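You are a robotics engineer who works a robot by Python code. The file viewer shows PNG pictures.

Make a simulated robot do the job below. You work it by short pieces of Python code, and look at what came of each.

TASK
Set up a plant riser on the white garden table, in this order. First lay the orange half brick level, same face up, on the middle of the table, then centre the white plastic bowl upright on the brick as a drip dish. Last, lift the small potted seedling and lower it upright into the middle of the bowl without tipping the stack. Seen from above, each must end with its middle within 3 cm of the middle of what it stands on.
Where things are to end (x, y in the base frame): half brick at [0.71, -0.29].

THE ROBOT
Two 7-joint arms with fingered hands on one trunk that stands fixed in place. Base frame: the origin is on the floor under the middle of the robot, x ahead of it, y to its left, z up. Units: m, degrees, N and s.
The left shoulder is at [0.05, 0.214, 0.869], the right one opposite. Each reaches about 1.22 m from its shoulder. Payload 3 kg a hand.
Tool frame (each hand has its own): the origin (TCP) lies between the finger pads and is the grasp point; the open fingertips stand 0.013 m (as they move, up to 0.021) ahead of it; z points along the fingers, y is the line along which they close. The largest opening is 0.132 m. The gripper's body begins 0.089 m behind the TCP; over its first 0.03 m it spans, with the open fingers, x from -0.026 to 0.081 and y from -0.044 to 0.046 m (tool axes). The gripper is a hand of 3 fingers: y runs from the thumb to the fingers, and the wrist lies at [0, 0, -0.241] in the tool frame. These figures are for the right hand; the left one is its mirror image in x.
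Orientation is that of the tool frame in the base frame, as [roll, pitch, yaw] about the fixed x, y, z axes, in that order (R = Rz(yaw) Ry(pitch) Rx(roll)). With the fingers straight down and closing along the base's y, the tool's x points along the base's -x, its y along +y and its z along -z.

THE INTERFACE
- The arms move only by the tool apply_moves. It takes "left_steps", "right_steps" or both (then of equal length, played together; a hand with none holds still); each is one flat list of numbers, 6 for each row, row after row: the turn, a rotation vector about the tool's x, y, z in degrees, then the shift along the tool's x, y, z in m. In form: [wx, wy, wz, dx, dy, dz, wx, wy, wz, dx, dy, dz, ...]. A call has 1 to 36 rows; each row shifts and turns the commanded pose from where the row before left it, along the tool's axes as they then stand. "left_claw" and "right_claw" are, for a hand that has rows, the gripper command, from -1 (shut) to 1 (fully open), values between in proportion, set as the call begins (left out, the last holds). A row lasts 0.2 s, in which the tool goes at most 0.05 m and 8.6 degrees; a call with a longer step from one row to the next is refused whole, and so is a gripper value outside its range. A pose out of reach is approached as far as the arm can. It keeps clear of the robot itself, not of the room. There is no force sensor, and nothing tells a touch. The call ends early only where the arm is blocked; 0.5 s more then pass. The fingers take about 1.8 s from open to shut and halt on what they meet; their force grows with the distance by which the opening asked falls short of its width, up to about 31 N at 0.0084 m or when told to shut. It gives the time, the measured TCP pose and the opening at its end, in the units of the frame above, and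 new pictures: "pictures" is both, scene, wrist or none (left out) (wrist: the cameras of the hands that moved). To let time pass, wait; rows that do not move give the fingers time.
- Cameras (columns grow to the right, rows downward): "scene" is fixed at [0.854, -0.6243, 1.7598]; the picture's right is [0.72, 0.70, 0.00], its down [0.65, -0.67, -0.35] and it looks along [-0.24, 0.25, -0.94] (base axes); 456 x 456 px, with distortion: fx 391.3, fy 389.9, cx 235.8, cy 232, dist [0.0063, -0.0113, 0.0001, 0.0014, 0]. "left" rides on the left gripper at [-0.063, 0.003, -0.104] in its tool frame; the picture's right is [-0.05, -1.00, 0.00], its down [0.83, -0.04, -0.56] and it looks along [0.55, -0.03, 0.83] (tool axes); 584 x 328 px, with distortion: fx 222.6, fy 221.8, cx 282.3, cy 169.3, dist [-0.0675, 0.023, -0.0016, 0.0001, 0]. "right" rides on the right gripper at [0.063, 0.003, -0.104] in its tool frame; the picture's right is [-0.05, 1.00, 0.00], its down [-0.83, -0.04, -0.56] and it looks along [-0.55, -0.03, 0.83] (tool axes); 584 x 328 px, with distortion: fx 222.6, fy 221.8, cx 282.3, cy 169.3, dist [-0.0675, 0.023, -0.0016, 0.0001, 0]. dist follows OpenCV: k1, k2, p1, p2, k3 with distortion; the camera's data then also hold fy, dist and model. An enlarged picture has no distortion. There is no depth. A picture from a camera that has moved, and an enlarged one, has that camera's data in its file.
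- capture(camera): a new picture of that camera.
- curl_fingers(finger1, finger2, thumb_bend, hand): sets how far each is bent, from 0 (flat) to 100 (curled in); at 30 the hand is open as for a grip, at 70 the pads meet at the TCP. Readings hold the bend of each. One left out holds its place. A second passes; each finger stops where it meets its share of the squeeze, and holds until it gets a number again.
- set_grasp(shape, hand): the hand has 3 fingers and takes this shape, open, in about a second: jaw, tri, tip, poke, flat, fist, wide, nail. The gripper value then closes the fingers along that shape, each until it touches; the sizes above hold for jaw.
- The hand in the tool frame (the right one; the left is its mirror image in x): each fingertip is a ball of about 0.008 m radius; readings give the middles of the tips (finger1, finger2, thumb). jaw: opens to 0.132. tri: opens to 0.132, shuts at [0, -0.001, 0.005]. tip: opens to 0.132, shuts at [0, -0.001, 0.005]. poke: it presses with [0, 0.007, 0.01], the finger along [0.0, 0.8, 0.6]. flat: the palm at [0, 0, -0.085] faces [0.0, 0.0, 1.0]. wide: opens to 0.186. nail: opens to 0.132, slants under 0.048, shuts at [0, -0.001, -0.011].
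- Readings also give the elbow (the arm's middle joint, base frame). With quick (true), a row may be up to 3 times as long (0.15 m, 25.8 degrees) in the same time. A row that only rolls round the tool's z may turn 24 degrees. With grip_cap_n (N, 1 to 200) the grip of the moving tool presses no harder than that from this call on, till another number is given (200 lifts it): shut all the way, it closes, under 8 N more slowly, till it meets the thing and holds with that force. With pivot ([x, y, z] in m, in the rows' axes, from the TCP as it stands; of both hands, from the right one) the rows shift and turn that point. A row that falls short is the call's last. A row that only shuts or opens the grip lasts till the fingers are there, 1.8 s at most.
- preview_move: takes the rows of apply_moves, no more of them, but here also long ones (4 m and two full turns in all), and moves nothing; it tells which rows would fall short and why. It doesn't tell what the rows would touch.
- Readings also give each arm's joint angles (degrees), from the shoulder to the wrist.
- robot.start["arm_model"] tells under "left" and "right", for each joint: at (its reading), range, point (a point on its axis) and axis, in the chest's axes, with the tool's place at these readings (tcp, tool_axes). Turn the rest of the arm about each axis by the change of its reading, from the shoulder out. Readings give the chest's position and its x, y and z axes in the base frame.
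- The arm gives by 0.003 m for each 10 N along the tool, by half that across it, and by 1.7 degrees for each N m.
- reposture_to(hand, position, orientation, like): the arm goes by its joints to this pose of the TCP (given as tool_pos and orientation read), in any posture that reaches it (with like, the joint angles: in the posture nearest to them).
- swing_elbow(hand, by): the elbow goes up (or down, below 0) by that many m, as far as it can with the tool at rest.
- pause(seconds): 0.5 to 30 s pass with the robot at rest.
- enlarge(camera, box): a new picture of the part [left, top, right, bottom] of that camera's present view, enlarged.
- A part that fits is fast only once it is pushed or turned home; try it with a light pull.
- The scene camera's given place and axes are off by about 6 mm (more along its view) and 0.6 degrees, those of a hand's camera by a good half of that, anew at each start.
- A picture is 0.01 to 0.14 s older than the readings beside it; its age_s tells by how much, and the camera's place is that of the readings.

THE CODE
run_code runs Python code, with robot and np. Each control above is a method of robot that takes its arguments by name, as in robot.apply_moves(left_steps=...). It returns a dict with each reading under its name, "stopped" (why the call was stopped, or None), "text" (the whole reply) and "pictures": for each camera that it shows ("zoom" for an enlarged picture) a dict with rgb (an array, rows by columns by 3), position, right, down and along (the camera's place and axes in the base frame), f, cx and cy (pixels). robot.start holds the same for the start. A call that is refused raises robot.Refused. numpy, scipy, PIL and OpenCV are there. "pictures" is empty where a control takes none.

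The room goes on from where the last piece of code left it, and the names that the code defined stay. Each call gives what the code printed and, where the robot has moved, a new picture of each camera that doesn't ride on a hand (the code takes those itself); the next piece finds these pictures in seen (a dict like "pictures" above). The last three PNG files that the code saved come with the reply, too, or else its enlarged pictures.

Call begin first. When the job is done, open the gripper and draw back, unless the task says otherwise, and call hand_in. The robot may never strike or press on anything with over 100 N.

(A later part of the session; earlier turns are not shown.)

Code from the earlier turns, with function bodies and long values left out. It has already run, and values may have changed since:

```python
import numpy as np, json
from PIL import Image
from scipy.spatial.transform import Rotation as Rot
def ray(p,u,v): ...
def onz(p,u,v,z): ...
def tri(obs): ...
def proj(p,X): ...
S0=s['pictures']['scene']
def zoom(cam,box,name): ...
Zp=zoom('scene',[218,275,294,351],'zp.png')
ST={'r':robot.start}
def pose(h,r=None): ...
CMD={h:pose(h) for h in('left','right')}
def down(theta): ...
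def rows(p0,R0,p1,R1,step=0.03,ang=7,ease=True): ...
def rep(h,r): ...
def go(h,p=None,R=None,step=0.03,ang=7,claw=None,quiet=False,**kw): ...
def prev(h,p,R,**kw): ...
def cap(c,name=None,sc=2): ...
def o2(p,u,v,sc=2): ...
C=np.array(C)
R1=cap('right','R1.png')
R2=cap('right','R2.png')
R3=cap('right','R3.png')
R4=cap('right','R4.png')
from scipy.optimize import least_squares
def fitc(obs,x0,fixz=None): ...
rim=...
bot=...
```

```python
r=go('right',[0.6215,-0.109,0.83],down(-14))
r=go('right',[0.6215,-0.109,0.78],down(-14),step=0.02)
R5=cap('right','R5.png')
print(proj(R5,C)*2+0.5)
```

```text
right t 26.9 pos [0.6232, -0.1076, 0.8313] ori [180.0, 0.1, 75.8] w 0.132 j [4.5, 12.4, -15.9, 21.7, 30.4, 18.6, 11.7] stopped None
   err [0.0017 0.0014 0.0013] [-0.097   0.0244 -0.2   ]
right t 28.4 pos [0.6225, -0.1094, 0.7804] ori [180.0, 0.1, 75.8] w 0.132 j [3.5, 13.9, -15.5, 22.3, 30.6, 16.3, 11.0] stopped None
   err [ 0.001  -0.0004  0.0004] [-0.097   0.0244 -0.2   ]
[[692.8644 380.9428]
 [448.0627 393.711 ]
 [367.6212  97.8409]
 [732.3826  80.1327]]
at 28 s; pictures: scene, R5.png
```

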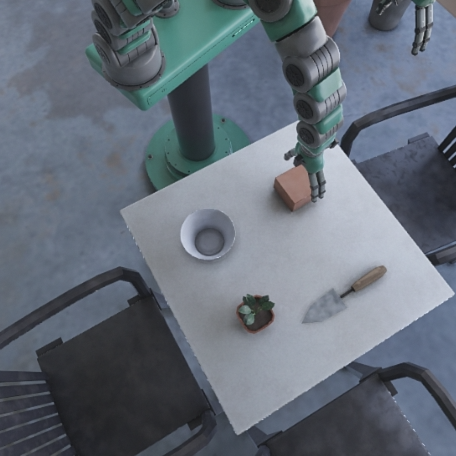

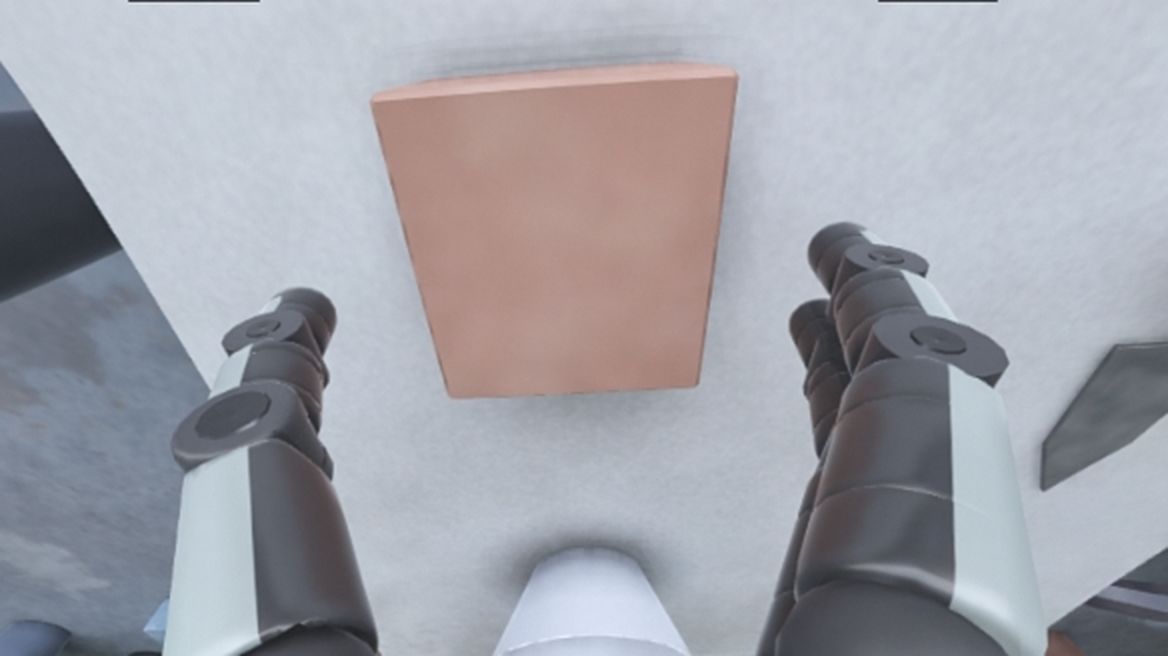

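```python
r=go('left',[0.64,0.20,1.0],down(65),step=0.04,ang=8)
prev('left',[0.68,0.14,0.84],down(145))
r=go('left',[0.68,0.16,0.84],down(145),step=0.04,ang=8)
L5=cap('left','L5.png')
```

```text
left t 31.5 pos [0.6412, 0.1992, 1.001] ori [-179.9, -0.1, 154.8] w 0.132 j [1.9, 10.3, -2.6, 17.5, 4.4, 26.3, 64.8] stopped None
   err [ 0.0012 -0.0008  0.001 ] [-0.0481  0.133  -0.1999]
every row is in reach
left fingertips at the last pose, as now bent (base frame): [[0.627, 0.193, 0.836], [0.613, 0.173, 0.836], [0.742, 0.097, 0.837]]
left t 34.8 pos [0.6798, 0.1605, 0.8399] ori [179.9, -0.2, -125.2] w 0.132 j [8.5, 14.8, -11.9, 18.0, 19.0, 20.9, 144.4] stopped None
   err [-0.0002  0.0005 -0.0001] [-0.1061  0.1968 -0.2002]
at 35 s; pictures: scene, L5.png
```

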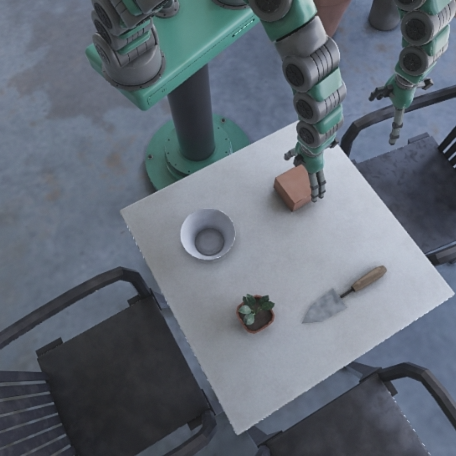

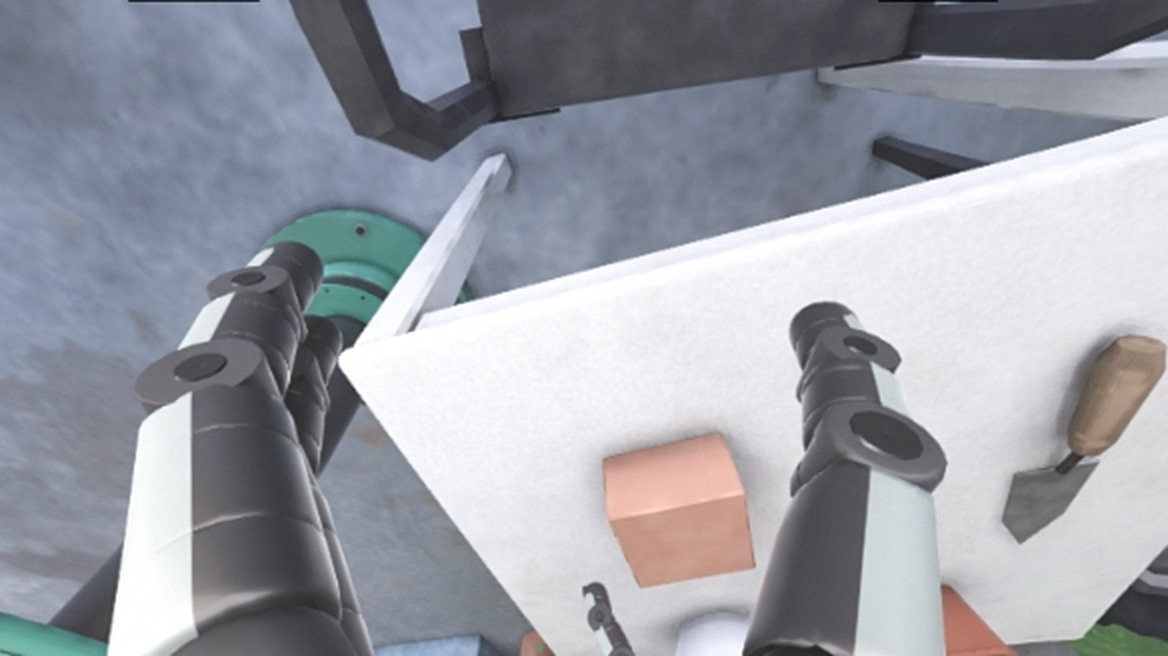

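```python
def tilt(theta,a):  # turn about the tool's y; a>0 swings the fingers toward tool +x
    return down(theta)*Rot.from_euler('y',a,degrees=True)
for P,th,a in (([0.70,0.12,0.80],160,28),([0.70,0.12,0.82],160,20),([0.66,0.12,0.80],165,28)):
    prev('left',P,tilt(th,a))
```

```text
every row is in reach
left fingertips at the last pose, as now bent (base frame): [[0.634, 0.154, 0.791], [0.627, 0.134, 0.802], [0.77, 0.093, 0.797]]
every row is in reach
left fingertips at the last pose, as now bent (base frame): [[0.634, 0.155, 0.812], [0.627, 0.134, 0.82], [0.77, 0.093, 0.817]]
every row is in reach
left fingertips at the last pose, as now bent (base frame): [[0.591, 0.148, 0.791], [0.586, 0.127, 0.802], [0.733, 0.099, 0.797]]
at 35 s; pictures: scene
```

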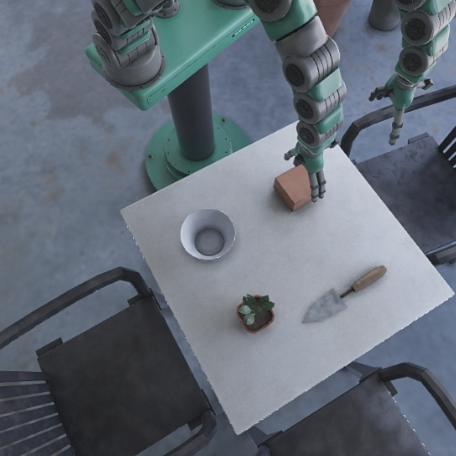

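```python
r=go('left',[0.68,0.12,0.79],tilt(165,30))
L6=cap('left','L6.png')
ZL=zoom('left',[210,130,370,290],'zl.png')
```

```text
left t 37.0 pos [0.6811, 0.1189, 0.7914] ori [179.9, -30.1, -104.9] w 0.132 j [5.7, 19.1, 0.0, 16.6, 29.8, 23.6, 145.8] stopped None
   err [ 0.0011 -0.0011  0.0014] [-0.0743  0.1094  0.0499]
at 37 s; pictures: scene, L6.png, zl.png
```

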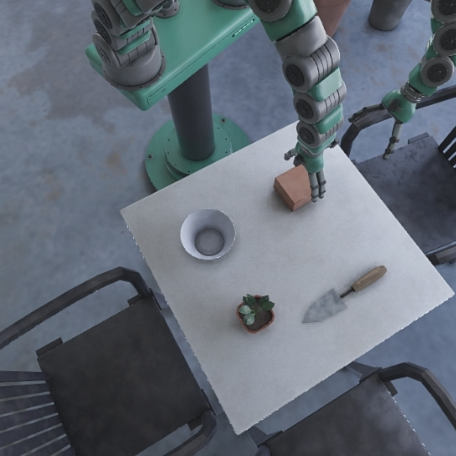

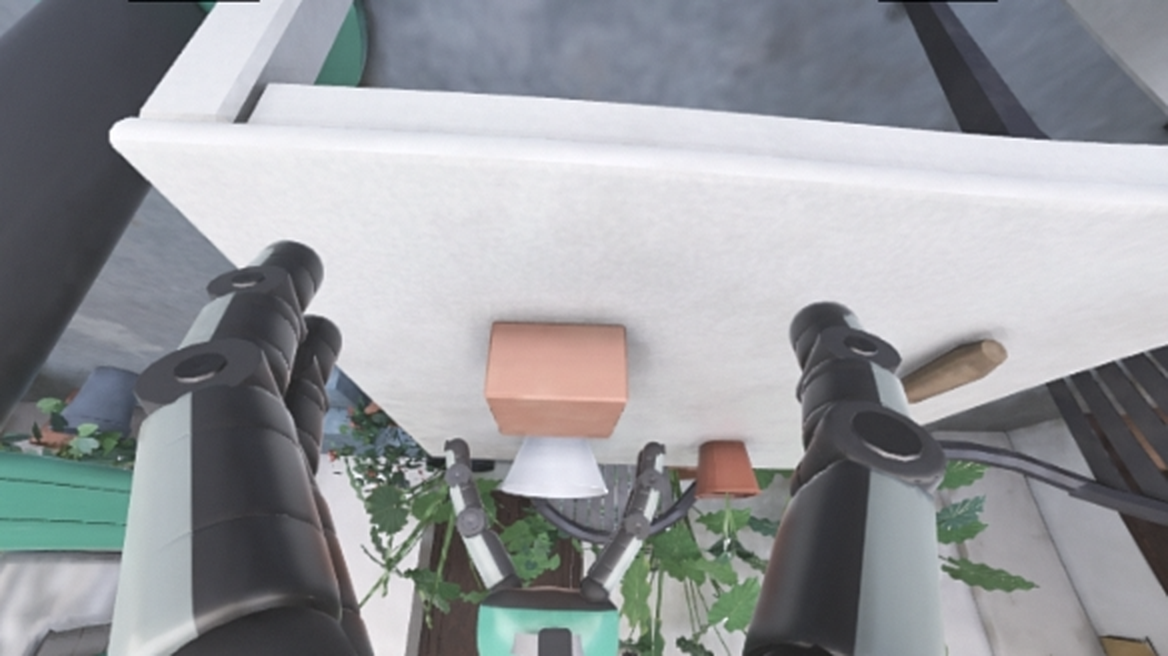

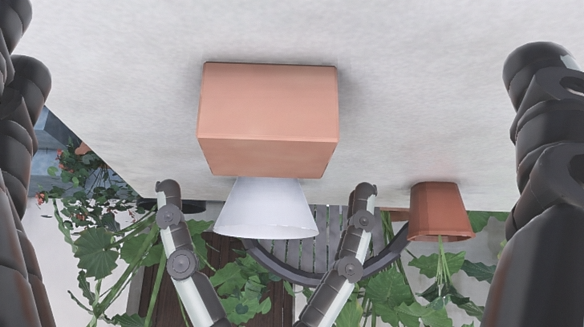

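```python
def zoomf(cam,box,name):
    z=robot.enlarge(camera=cam,box=box)['pictures']['zoom']
    Image.fromarray(z['rgb'][::-1,::-1]).resize((1168,656),Image.LANCZOS).save(name); return z
def grip(h,c,n=1,**kw):
    r=robot.apply_moves(**{h+'_steps':[0.0]*6*n,h+'_claw':c},**kw); ST['r']=r
    rep(h,r); print('   tips',r[h+'_fingertips'],'bend',r[h+'_bend']); return r
r=go('right',[0.6205,-0.109,0.724],down(-14),step=0.012)
zoomf('left',[200,150,360,260],'a.png')
r=grip('right',-1,10)
zoomf('left',[200,150,360,260],'b.png')
R6=cap('right','R6.png')
```

```text
right t 38.9 pos [0.6199, -0.1086, 0.7241] ori [180.0, 0.0, 75.8] w 0.132 j [2.5, 15.8, -15.0, 22.9, 30.9, 13.8, 10.5] stopped None
   err [-0.0006  0.0004  0.0001] [-0.  -0.  -0.2]
right t 43.3 pos [0.6197, -0.1084, 0.7244] ori [179.9, 0.0, 75.8] w 0.0957 j [2.4, 15.7, -15.0, 22.9, 30.9, 13.8, 10.4] stopped None
   tips [[0.0116, 0.0568, 0.0057], [-0.0116, 0.0561, 0.0066], [-0.0001, -0.053, 0.0042]] bend [40.0, 40.0, 43.0]
at 43 s; pictures: scene, a.png, b.png, R6.png
```

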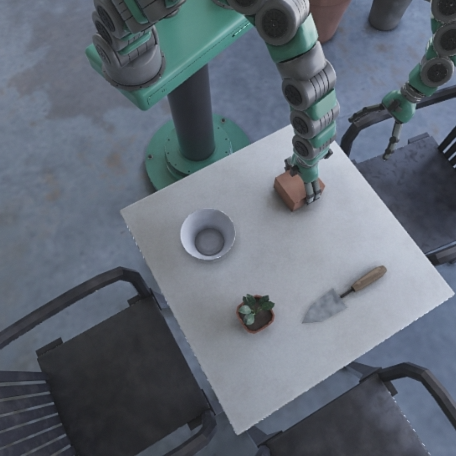

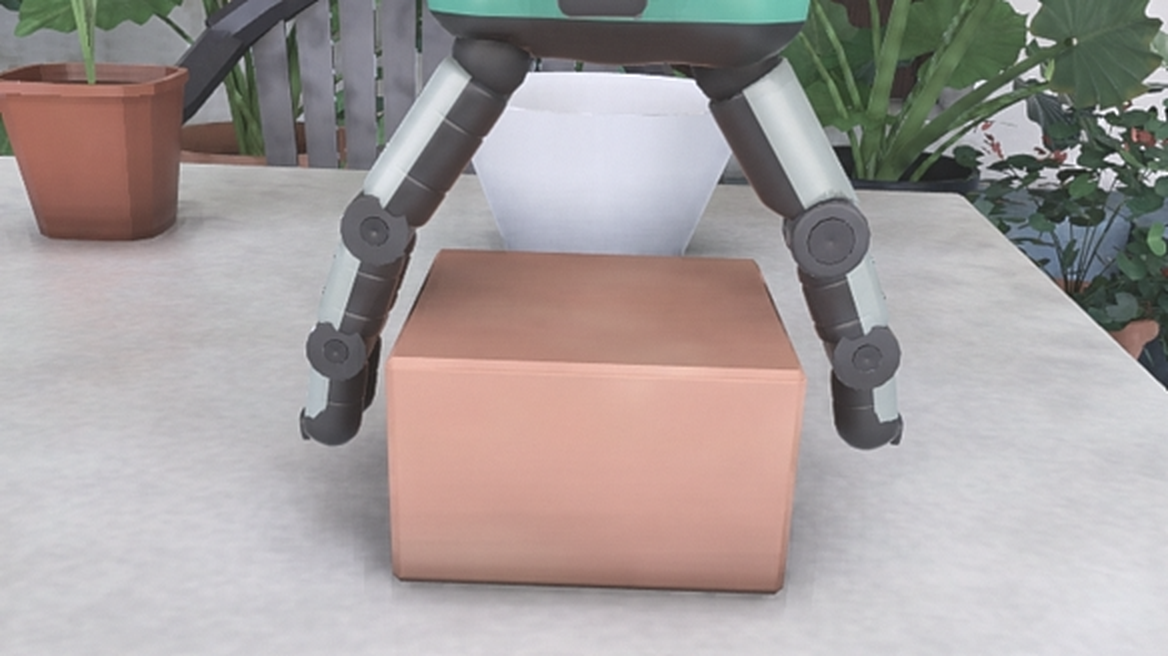

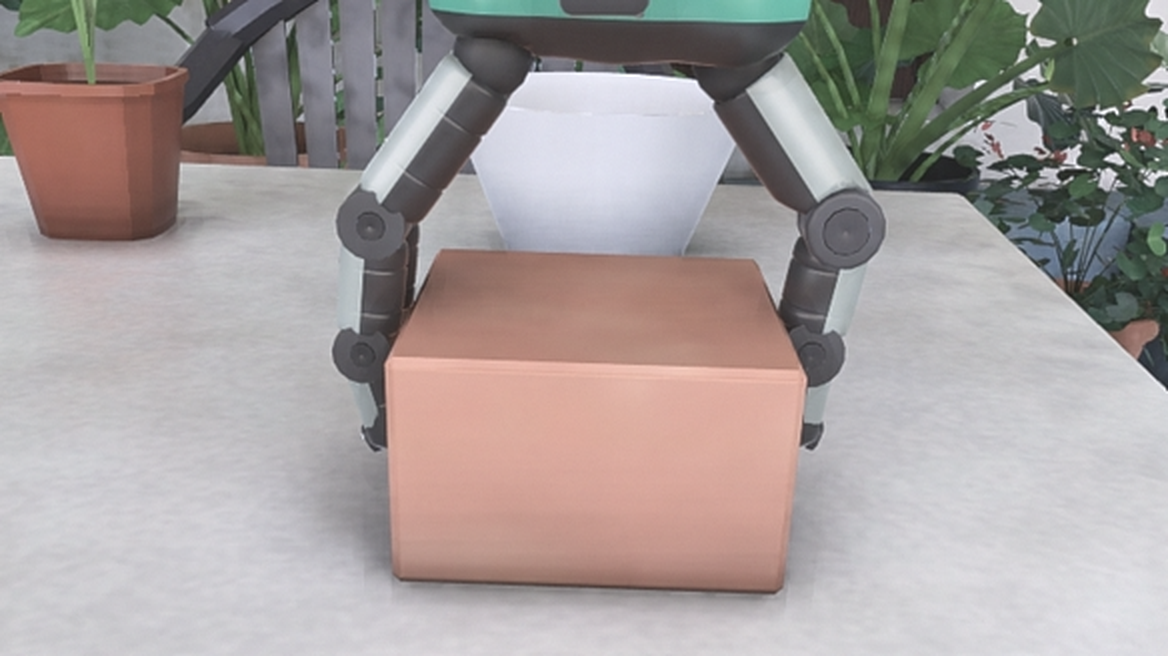

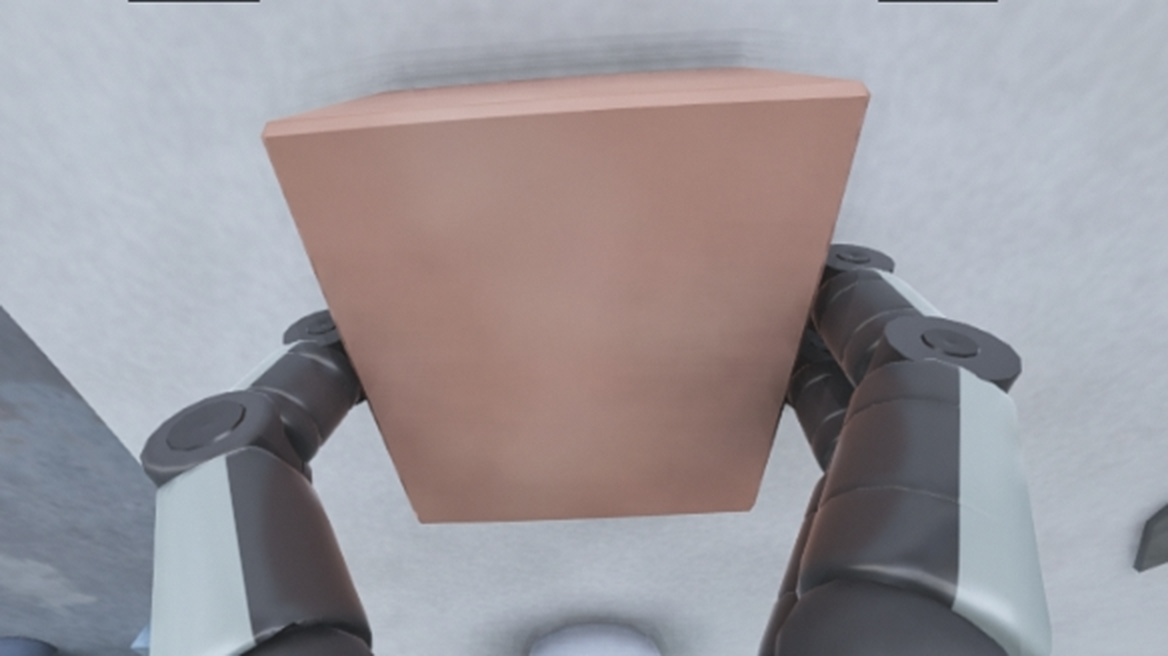

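```python
r=go('right',[0.6205,-0.109,0.75],step=0.006)
print(r['right_fingertips'])
zoomf('left',[200,150,360,260],'b.png')
R7=cap('right','R7.png')
```

```text
right t 45.2 pos [0.6207, -0.1098, 0.7507] ori [180.0, 0.0, 75.8] w 0.0951 j [2.7, 14.9, -15.0, 22.7, 30.4, 14.9, 10.8] stopped None
   err [ 0.0002 -0.0008  0.0007] [-0.  -0.  -0.2]
[[0.0116, 0.0568, 0.0057], [-0.0116, 0.0561, 0.0066], [0.0002, -0.0525, 0.0047]]
at 45 s; pictures: scene, b.png, R7.png
```

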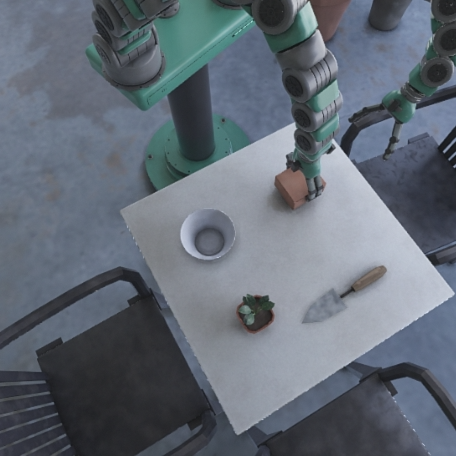

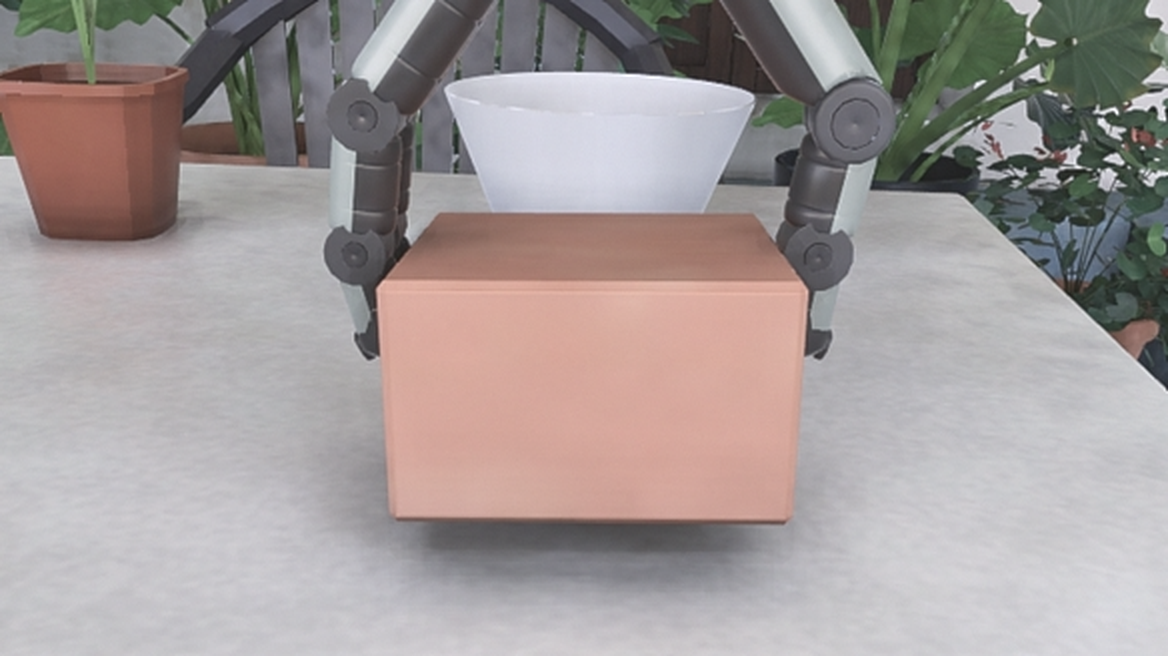

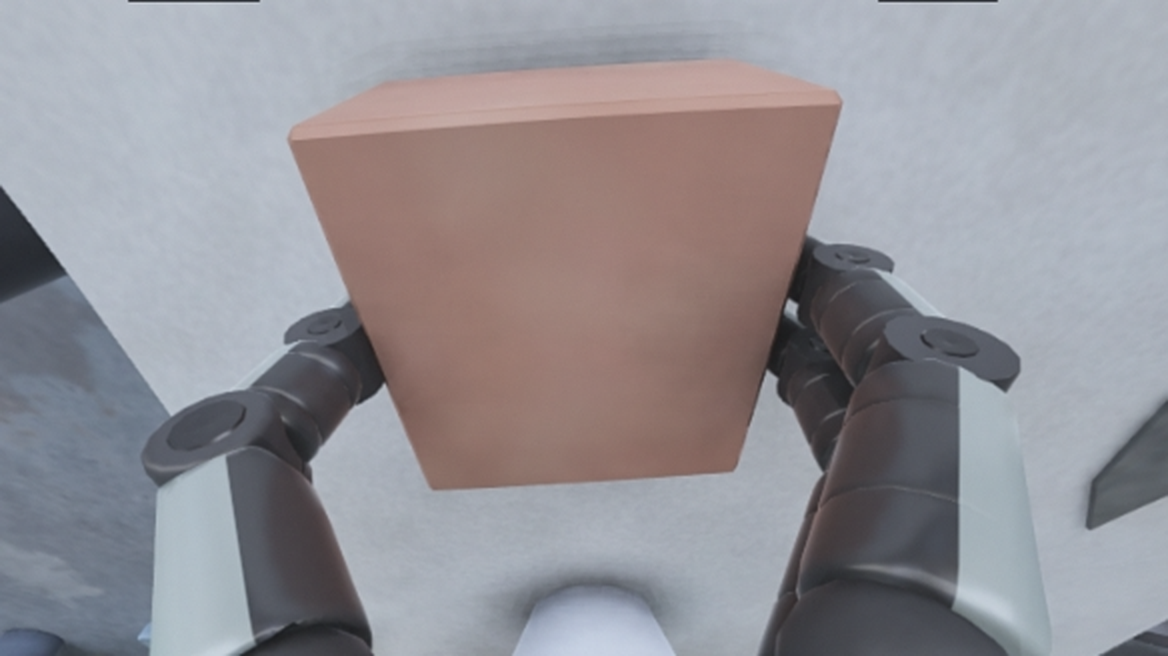

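```python
def brickpose(p,uvs):
    # corners order: (+x,-y),(-x,-y),(-x,+y),(+x,+y) in brick axes (x = 0.099 side)
    M=np.array([[1,-1,0],[-1,-1,0],[-1,1,0],[1,1,0]])*np.array([0.0985/2,0.107/2,0])
    uv=(np.array(uvs)+0.5)/2-0.5
    f=lambda x:(proj(p,Rot.from_euler('xyz',x[3:],degrees=True).apply(M)+x[:3])-uv).ravel()
    r=least_squares(f,np.r_[p['position']+[0,-0.06,-0.08],0,0,-14]);return r.x,np.abs(r.fun).max()
print(brickpose(R5,[(699,386),(449,398),(372,102),(739,76)]))
print(brickpose(R6,[(754,510),(420,523),(263,138),(871,96)]))
print(brickpose(R7,[(736,470),(432,490),(289,141),(843,104)]))
def mask(p):
    a=p['rgb'].astype(int);return (a[...,0]-a[...,2]>20)
robot.pause(seconds=1.0)
R8=cap('right','R8.png')
print(mask(R6).sum(),mask(R7).sum(),mask(R8).sum())
```

```text
(array([  0.6234,  -0.1086,   0.7503,   0.2954,   0.143 , -13.6836]), np.float64(0.7572094176848907))
(array([  0.6226,  -0.1089,   0.7492,   0.1926,  -0.0328, -13.4828]), np.float64(0.22509557643974176))
(array([  0.6244,  -0.1094,   0.7651,   4.1797,   1.8637, -13.7505]), np.float64(0.17636893758884753))
52212 44584 44662
at 46 s; pictures: scene, R8.png
```

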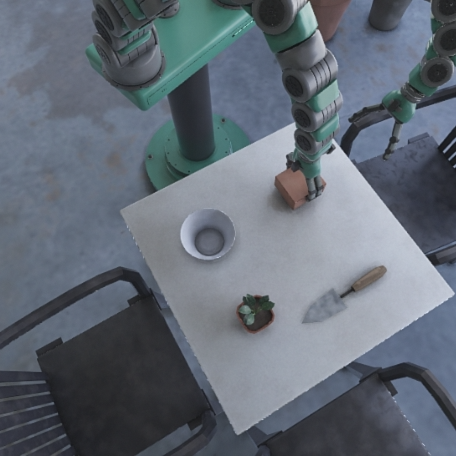

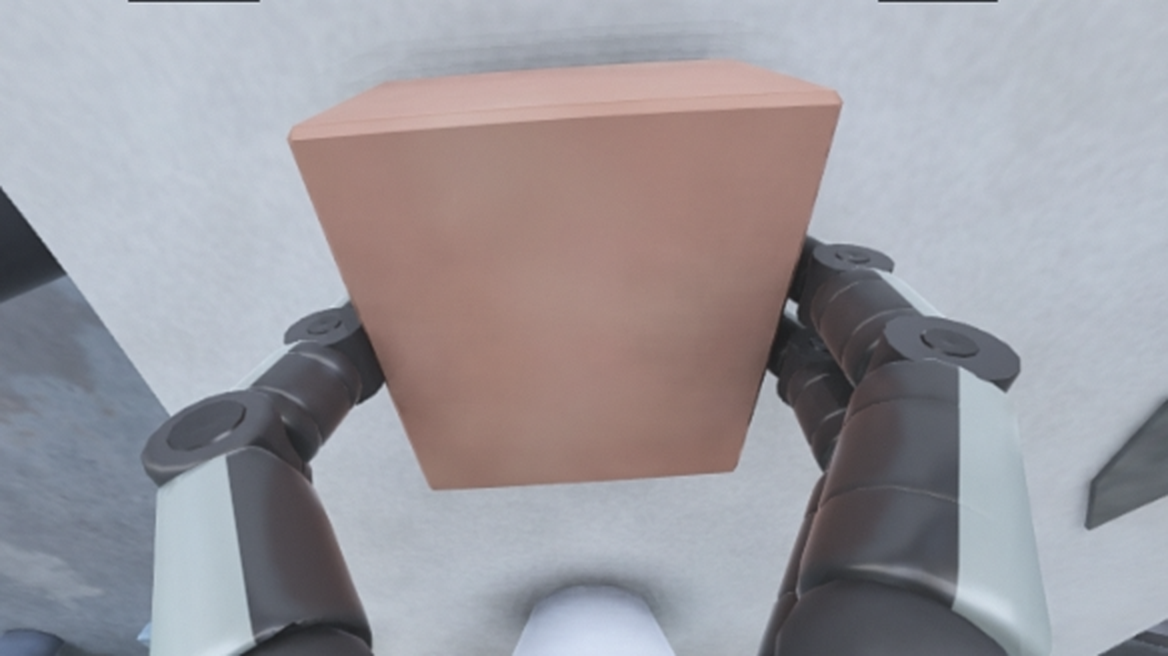

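```python
r=go('right',[0.664,-0.20,0.753],step=0.008)
R8=cap('right','R8.png'); m=mask(R8).sum(); print(m)
if abs(m-44600)<2500:
    r=go('right',[0.708,-0.29,0.753],step=0.008)
    R8=cap('right','R8.png'); print(mask(R8).sum())
zoomf('left',[230,170,390,280],'b.png')
```

```text
right t 49.7 pos [0.6629, -0.2002, 0.7526] ori [180.0, 0.0, 75.9] w 0.0951 j [12.2, 16.2, -13.5, 20.4, 23.5, 16.3, 7.0] stopped None
   err [-0.0011 -0.0002 -0.0004] [-0.  -0.  -0.1]
44417
right t 53.3 pos [0.7098, -0.2905, 0.7529] ori [180.0, 0.0, 75.9] w 0.0951 j [20.6, 18.6, -12.1, 16.5, 16.0, 18.9, 4.9] stopped None
   err [ 0.0018 -0.0005 -0.0001] [-0.  -0.  -0.1]
46818
at 53 s; pictures: scene, R8.png, b.png
```

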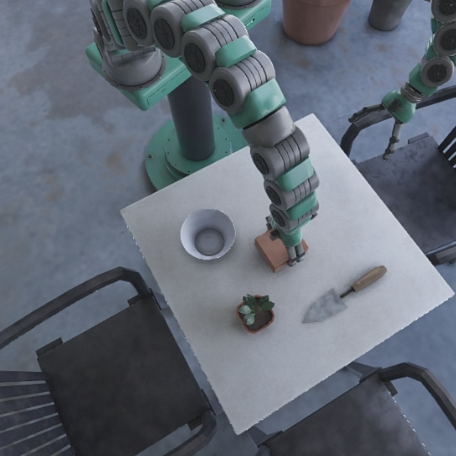

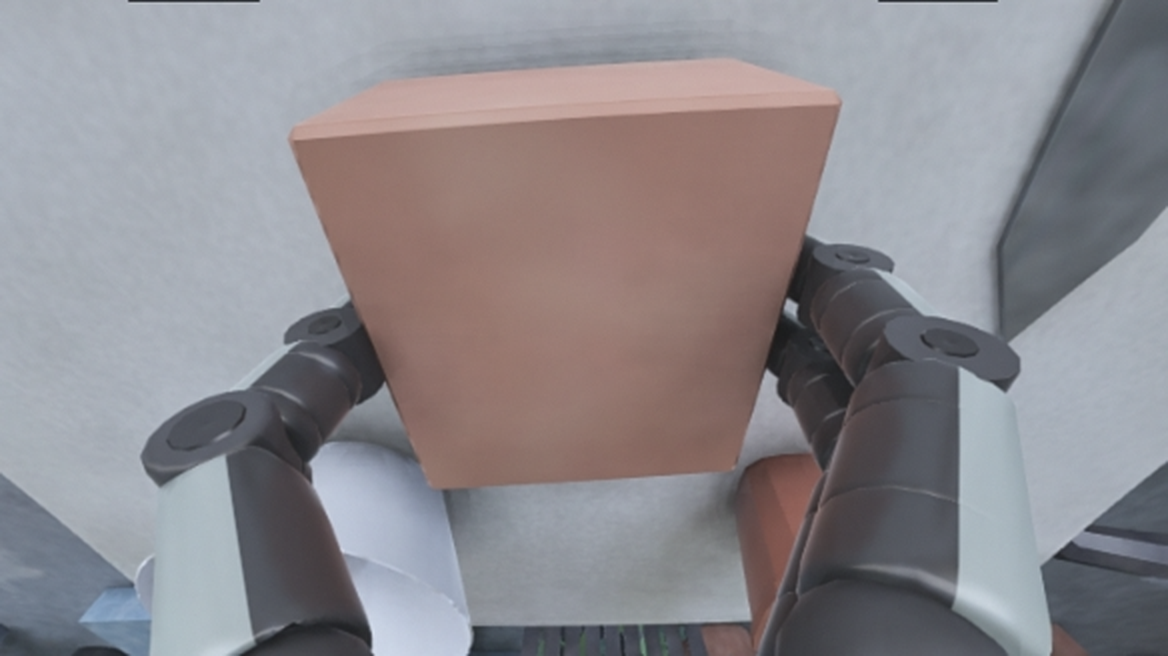

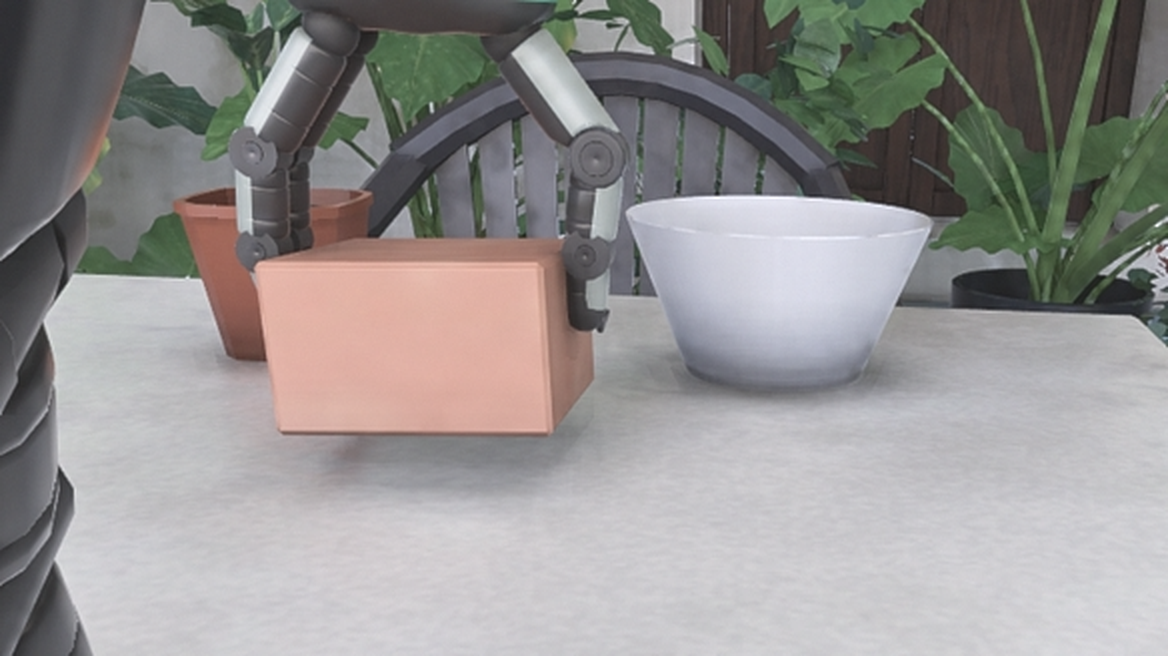

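```python
x,e=brickpose(R8,[(736,468),(432,488),(290,141),(842,104)]);print(x,e)
Rb=Rot.from_euler('xyz',x[3:],degrees=True); Rc=Rot.from_euler('z',-14,degrees=True)*Rb.inv()
pm,Rm=pose('right')
off=Rc.apply(x[:3]-pm);print(off)
P=np.array([0.71,-0.29,0.749])-off;print(P)
r=go('right',P+[0,0,0.008],Rc*CMD['right'][1],step=0.004,ang=1.5)
r=go('right',P+[0,0,-0.0015],step=0.002)
zoomf('left',[230,170,390,280],'b.png')
R9=cap('right','R9.png')
```

```text
[  0.7133  -0.2913   0.7689   4.3818   1.8214 -13.705 ] 0.4943362608441362
[0.0033 0.0005 0.0161]
[ 0.7067 -0.2905  0.7329]
right t 55.0 pos [0.7076, -0.291, 0.7399] ori [178.5, 4.6, 75.8] w 0.0951 j [21.2, 18.7, -14.7, 16.8, 13.7, 17.9, 9.9] stopped None
   err [ 0.0009 -0.0005 -0.001 ] [-0.1363  0.3884  0.0688]
right t 56.7 pos [0.7073, -0.2904, 0.7337] ori [178.4, 4.6, 75.8] w 0.0951 j [21.1, 18.8, -14.7, 16.9, 13.6, 17.7, 10.0] stopped None
   err [0.0006 0.0001 0.0023] [-0.1608  0.2918  0.0766]
at 57 s; pictures: scene, b.png, R9.png
```

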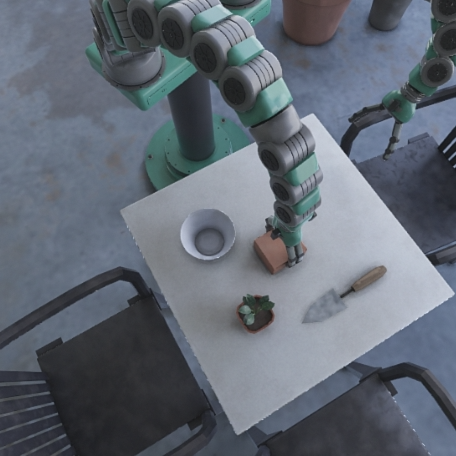

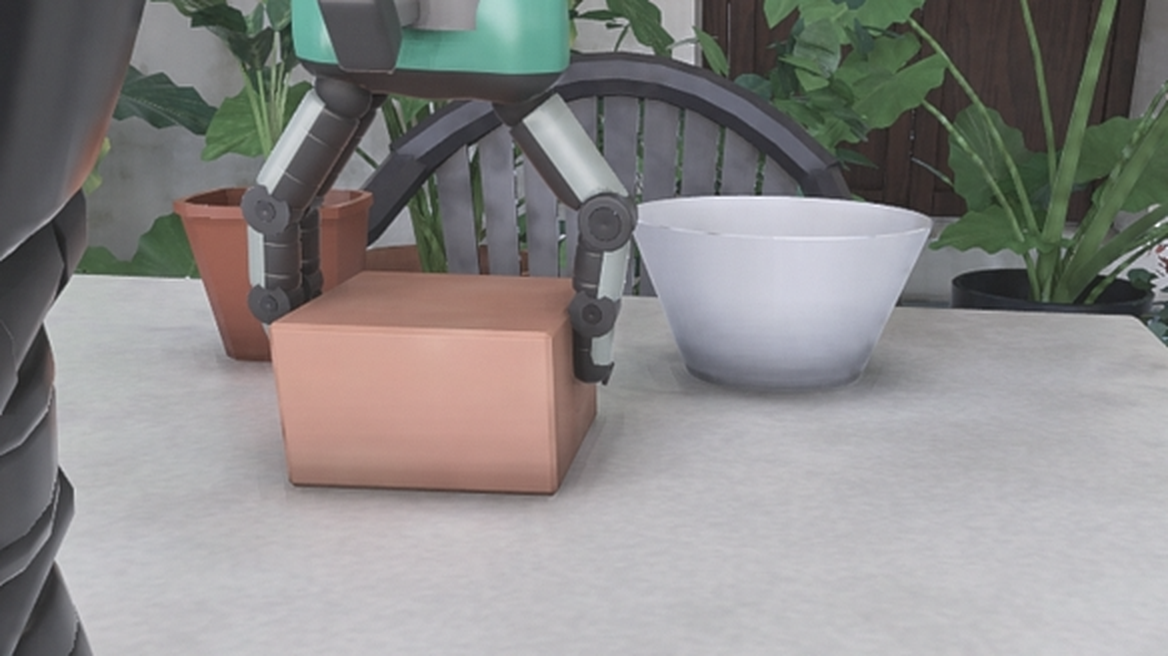

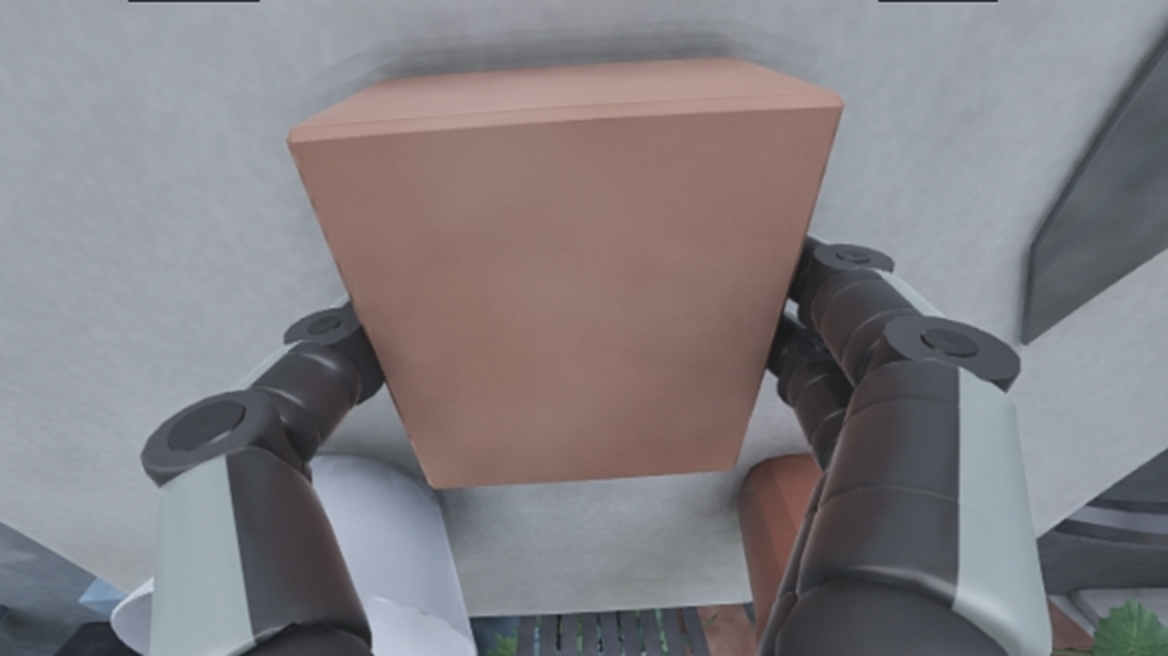

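```python
r=grip('right',1,5)
r=go('right',[0.708,-0.29,0.79],step=0.015)
r=go('right',[0.71,-0.29,0.86],down(-14))
R10=cap('right','R10.png')
```

```text
right t 59.1 pos [0.7071, -0.2908, 0.7316] ori [178.4, 4.6, 75.8] w 0.1315 j [21.2, 19.0, -14.8, 16.8, 13.5, 17.6, 10.2] stopped None
   tips [[0.0115, 0.0743, 0.0047], [-0.0119, 0.0746, 0.0054], [0.0, -0.075, 0.004]] bend [30.0, 30.0, 30.0]
right t 60.9 pos [0.7084, -0.2901, 0.7904] ori [178.4, 4.6, 75.8] w 0.1315 j [20.4, 17.3, -13.9, 16.5, 13.8, 19.7, 9.1] stopped None
   err [ 0.0004 -0.0001  0.0004] [-0.1608  0.2918  0.0766]
right t 62.4 pos [0.712, -0.2909, 0.8598] ori [-180.0, -0.1, 75.9] w 0.1315 j [19.9, 16.2, -10.7, 15.1, 14.9, 23.2, 5.3] stopped None
   err [ 0.002  -0.0009 -0.0002] [ 0.097  -0.0243 -0.1   ]
at 62 s; pictures: scene, R10.png
```

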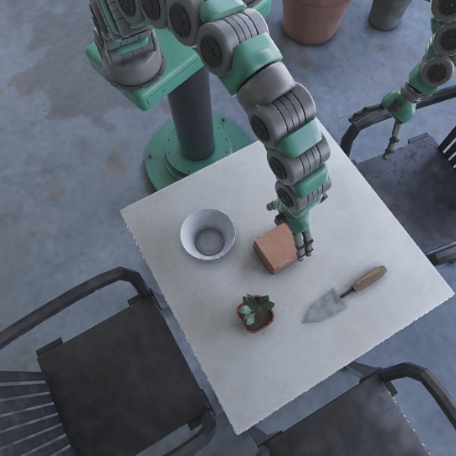

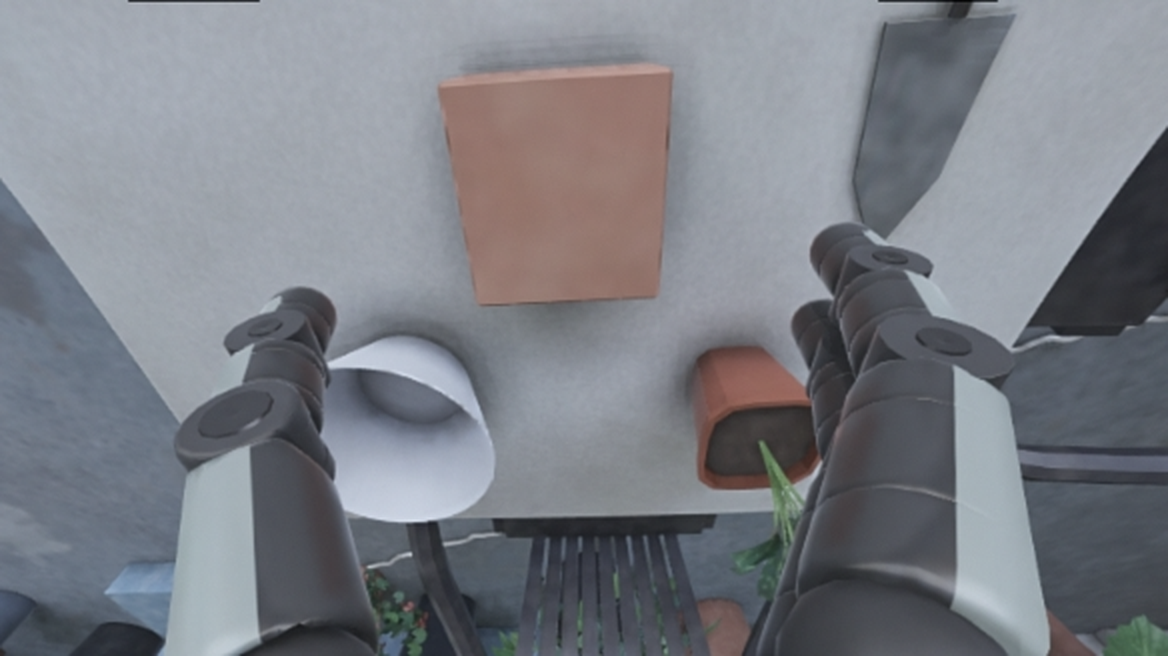

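```python
BR,e=brickpose(R10,[(658,296),(479,305),(440,88),(672,72)]);print(BR,e)
r=go('right',[0.5505,-0.408,0.84],down(-14))
r=robot.set_grasp(shape='wide',hand='right');ST['r']=r;print(r['right_fingertips'],r['right_gripper_width'],r['right_bend'])
R11=cap('right','R11.png')
Z1=zoomf('left',[195,190,355,280],'b.png')
```

```text
[  0.7102  -0.2917   0.7484   0.0992   0.0762 -13.9318] 0.22408417580624018
right t 64.9 pos [0.5522, -0.4084, 0.8393] ori [-180.0, -0.1, 75.9] w 0.1315 j [25.9, 10.8, -6.3, 25.1, 14.6, 15.8, -14.9] stopped None
   err [ 0.0017 -0.0004 -0.0007] [ 0.097  -0.0243 -0.1   ]
[[0.0115, 0.1007, -0.0124], [-0.0116, 0.101, -0.0119], [-0.0009, -0.1009, -0.0142]] 0.1852 [3.0, 3.0, 0.0]
at 66 s; pictures: scene, R11.png, b.png
```

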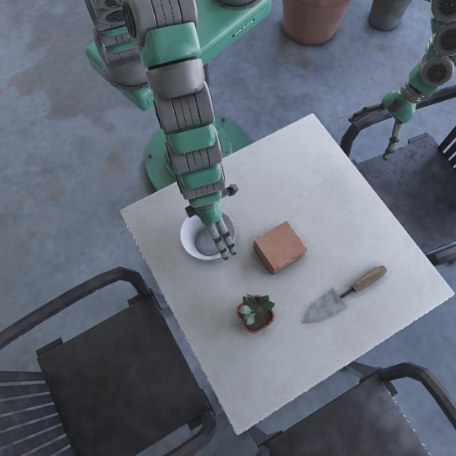

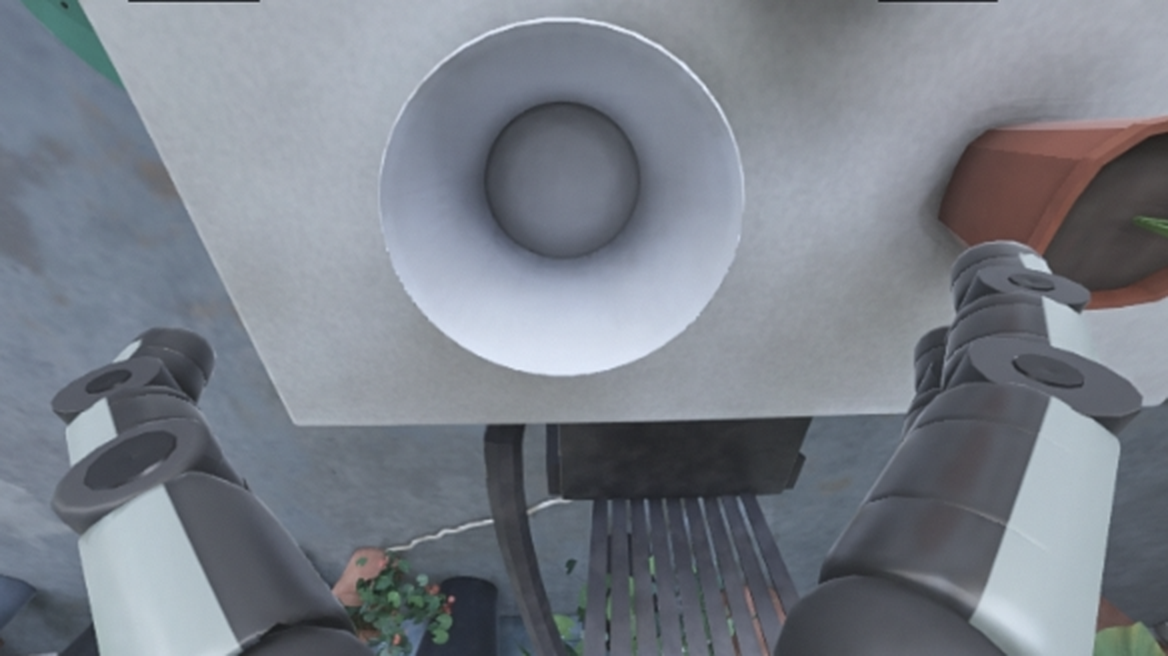

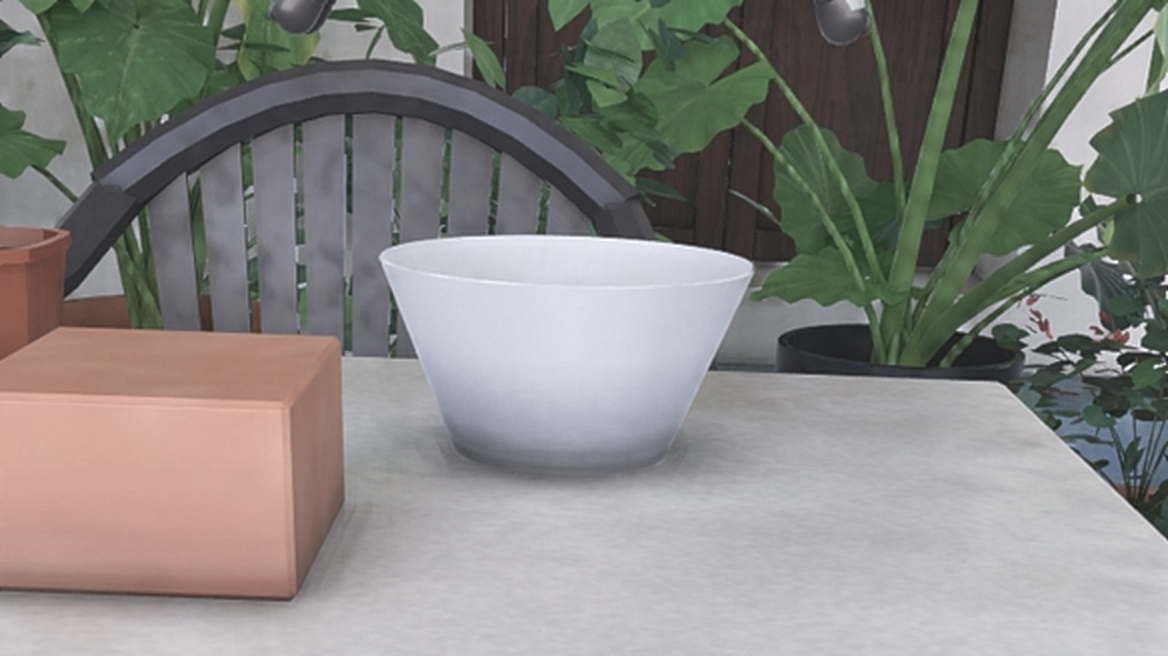

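```python
rim2=[o2(R11,*a) for a in[(379,190),(745,190),(558,17),(560,376)]]
print(fitc(rim2,[0.55,-0.41,0.768,0.074],0.768),fitc(rim2+rim,[0.55,-0.41,0.768,0.074]))
r=go('right',[0.5495,-0.408,0.80],step=0.015)
zoomf('left',[205,205,345,285],'a.png')
r=grip('right',0.6,4)
zoomf('left',[205,205,345,285],'b.png')
```

```text
(array([ 0.5493, -0.4088,  1.8004,  0.0744]), np.float64(0.0001056931823615187)) (array([ 0.5498, -0.4084,  0.7674,  0.0742]), np.float64(0.0027897990347362928))
right t 67.3 pos [0.5495, -0.4075, 0.7996] ori [-179.9, 0.0, 75.8] w 0.1853 j [25.4, 12.0, -5.9, 25.8, 14.5, 13.8, -15.2] stopped None
   err [ 0.      0.0005 -0.0004] [ 0.0244  0.097  -0.2   ]
right t 70.1 pos [0.5498, -0.4075, 0.7999] ori [-180.0, 0.0, 75.8] w 0.1477 j [25.4, 11.9, -5.9, 25.8, 14.5, 13.8, -15.2] stopped None
   tips [[0.0115, 0.0826, 0.0002], [-0.0121, 0.082, 0.0016], [-0.0003, -0.0845, -0.001]] bend [23.0, 23.0, 22.0]
at 70 s; pictures: scene, a.png, b.png
```

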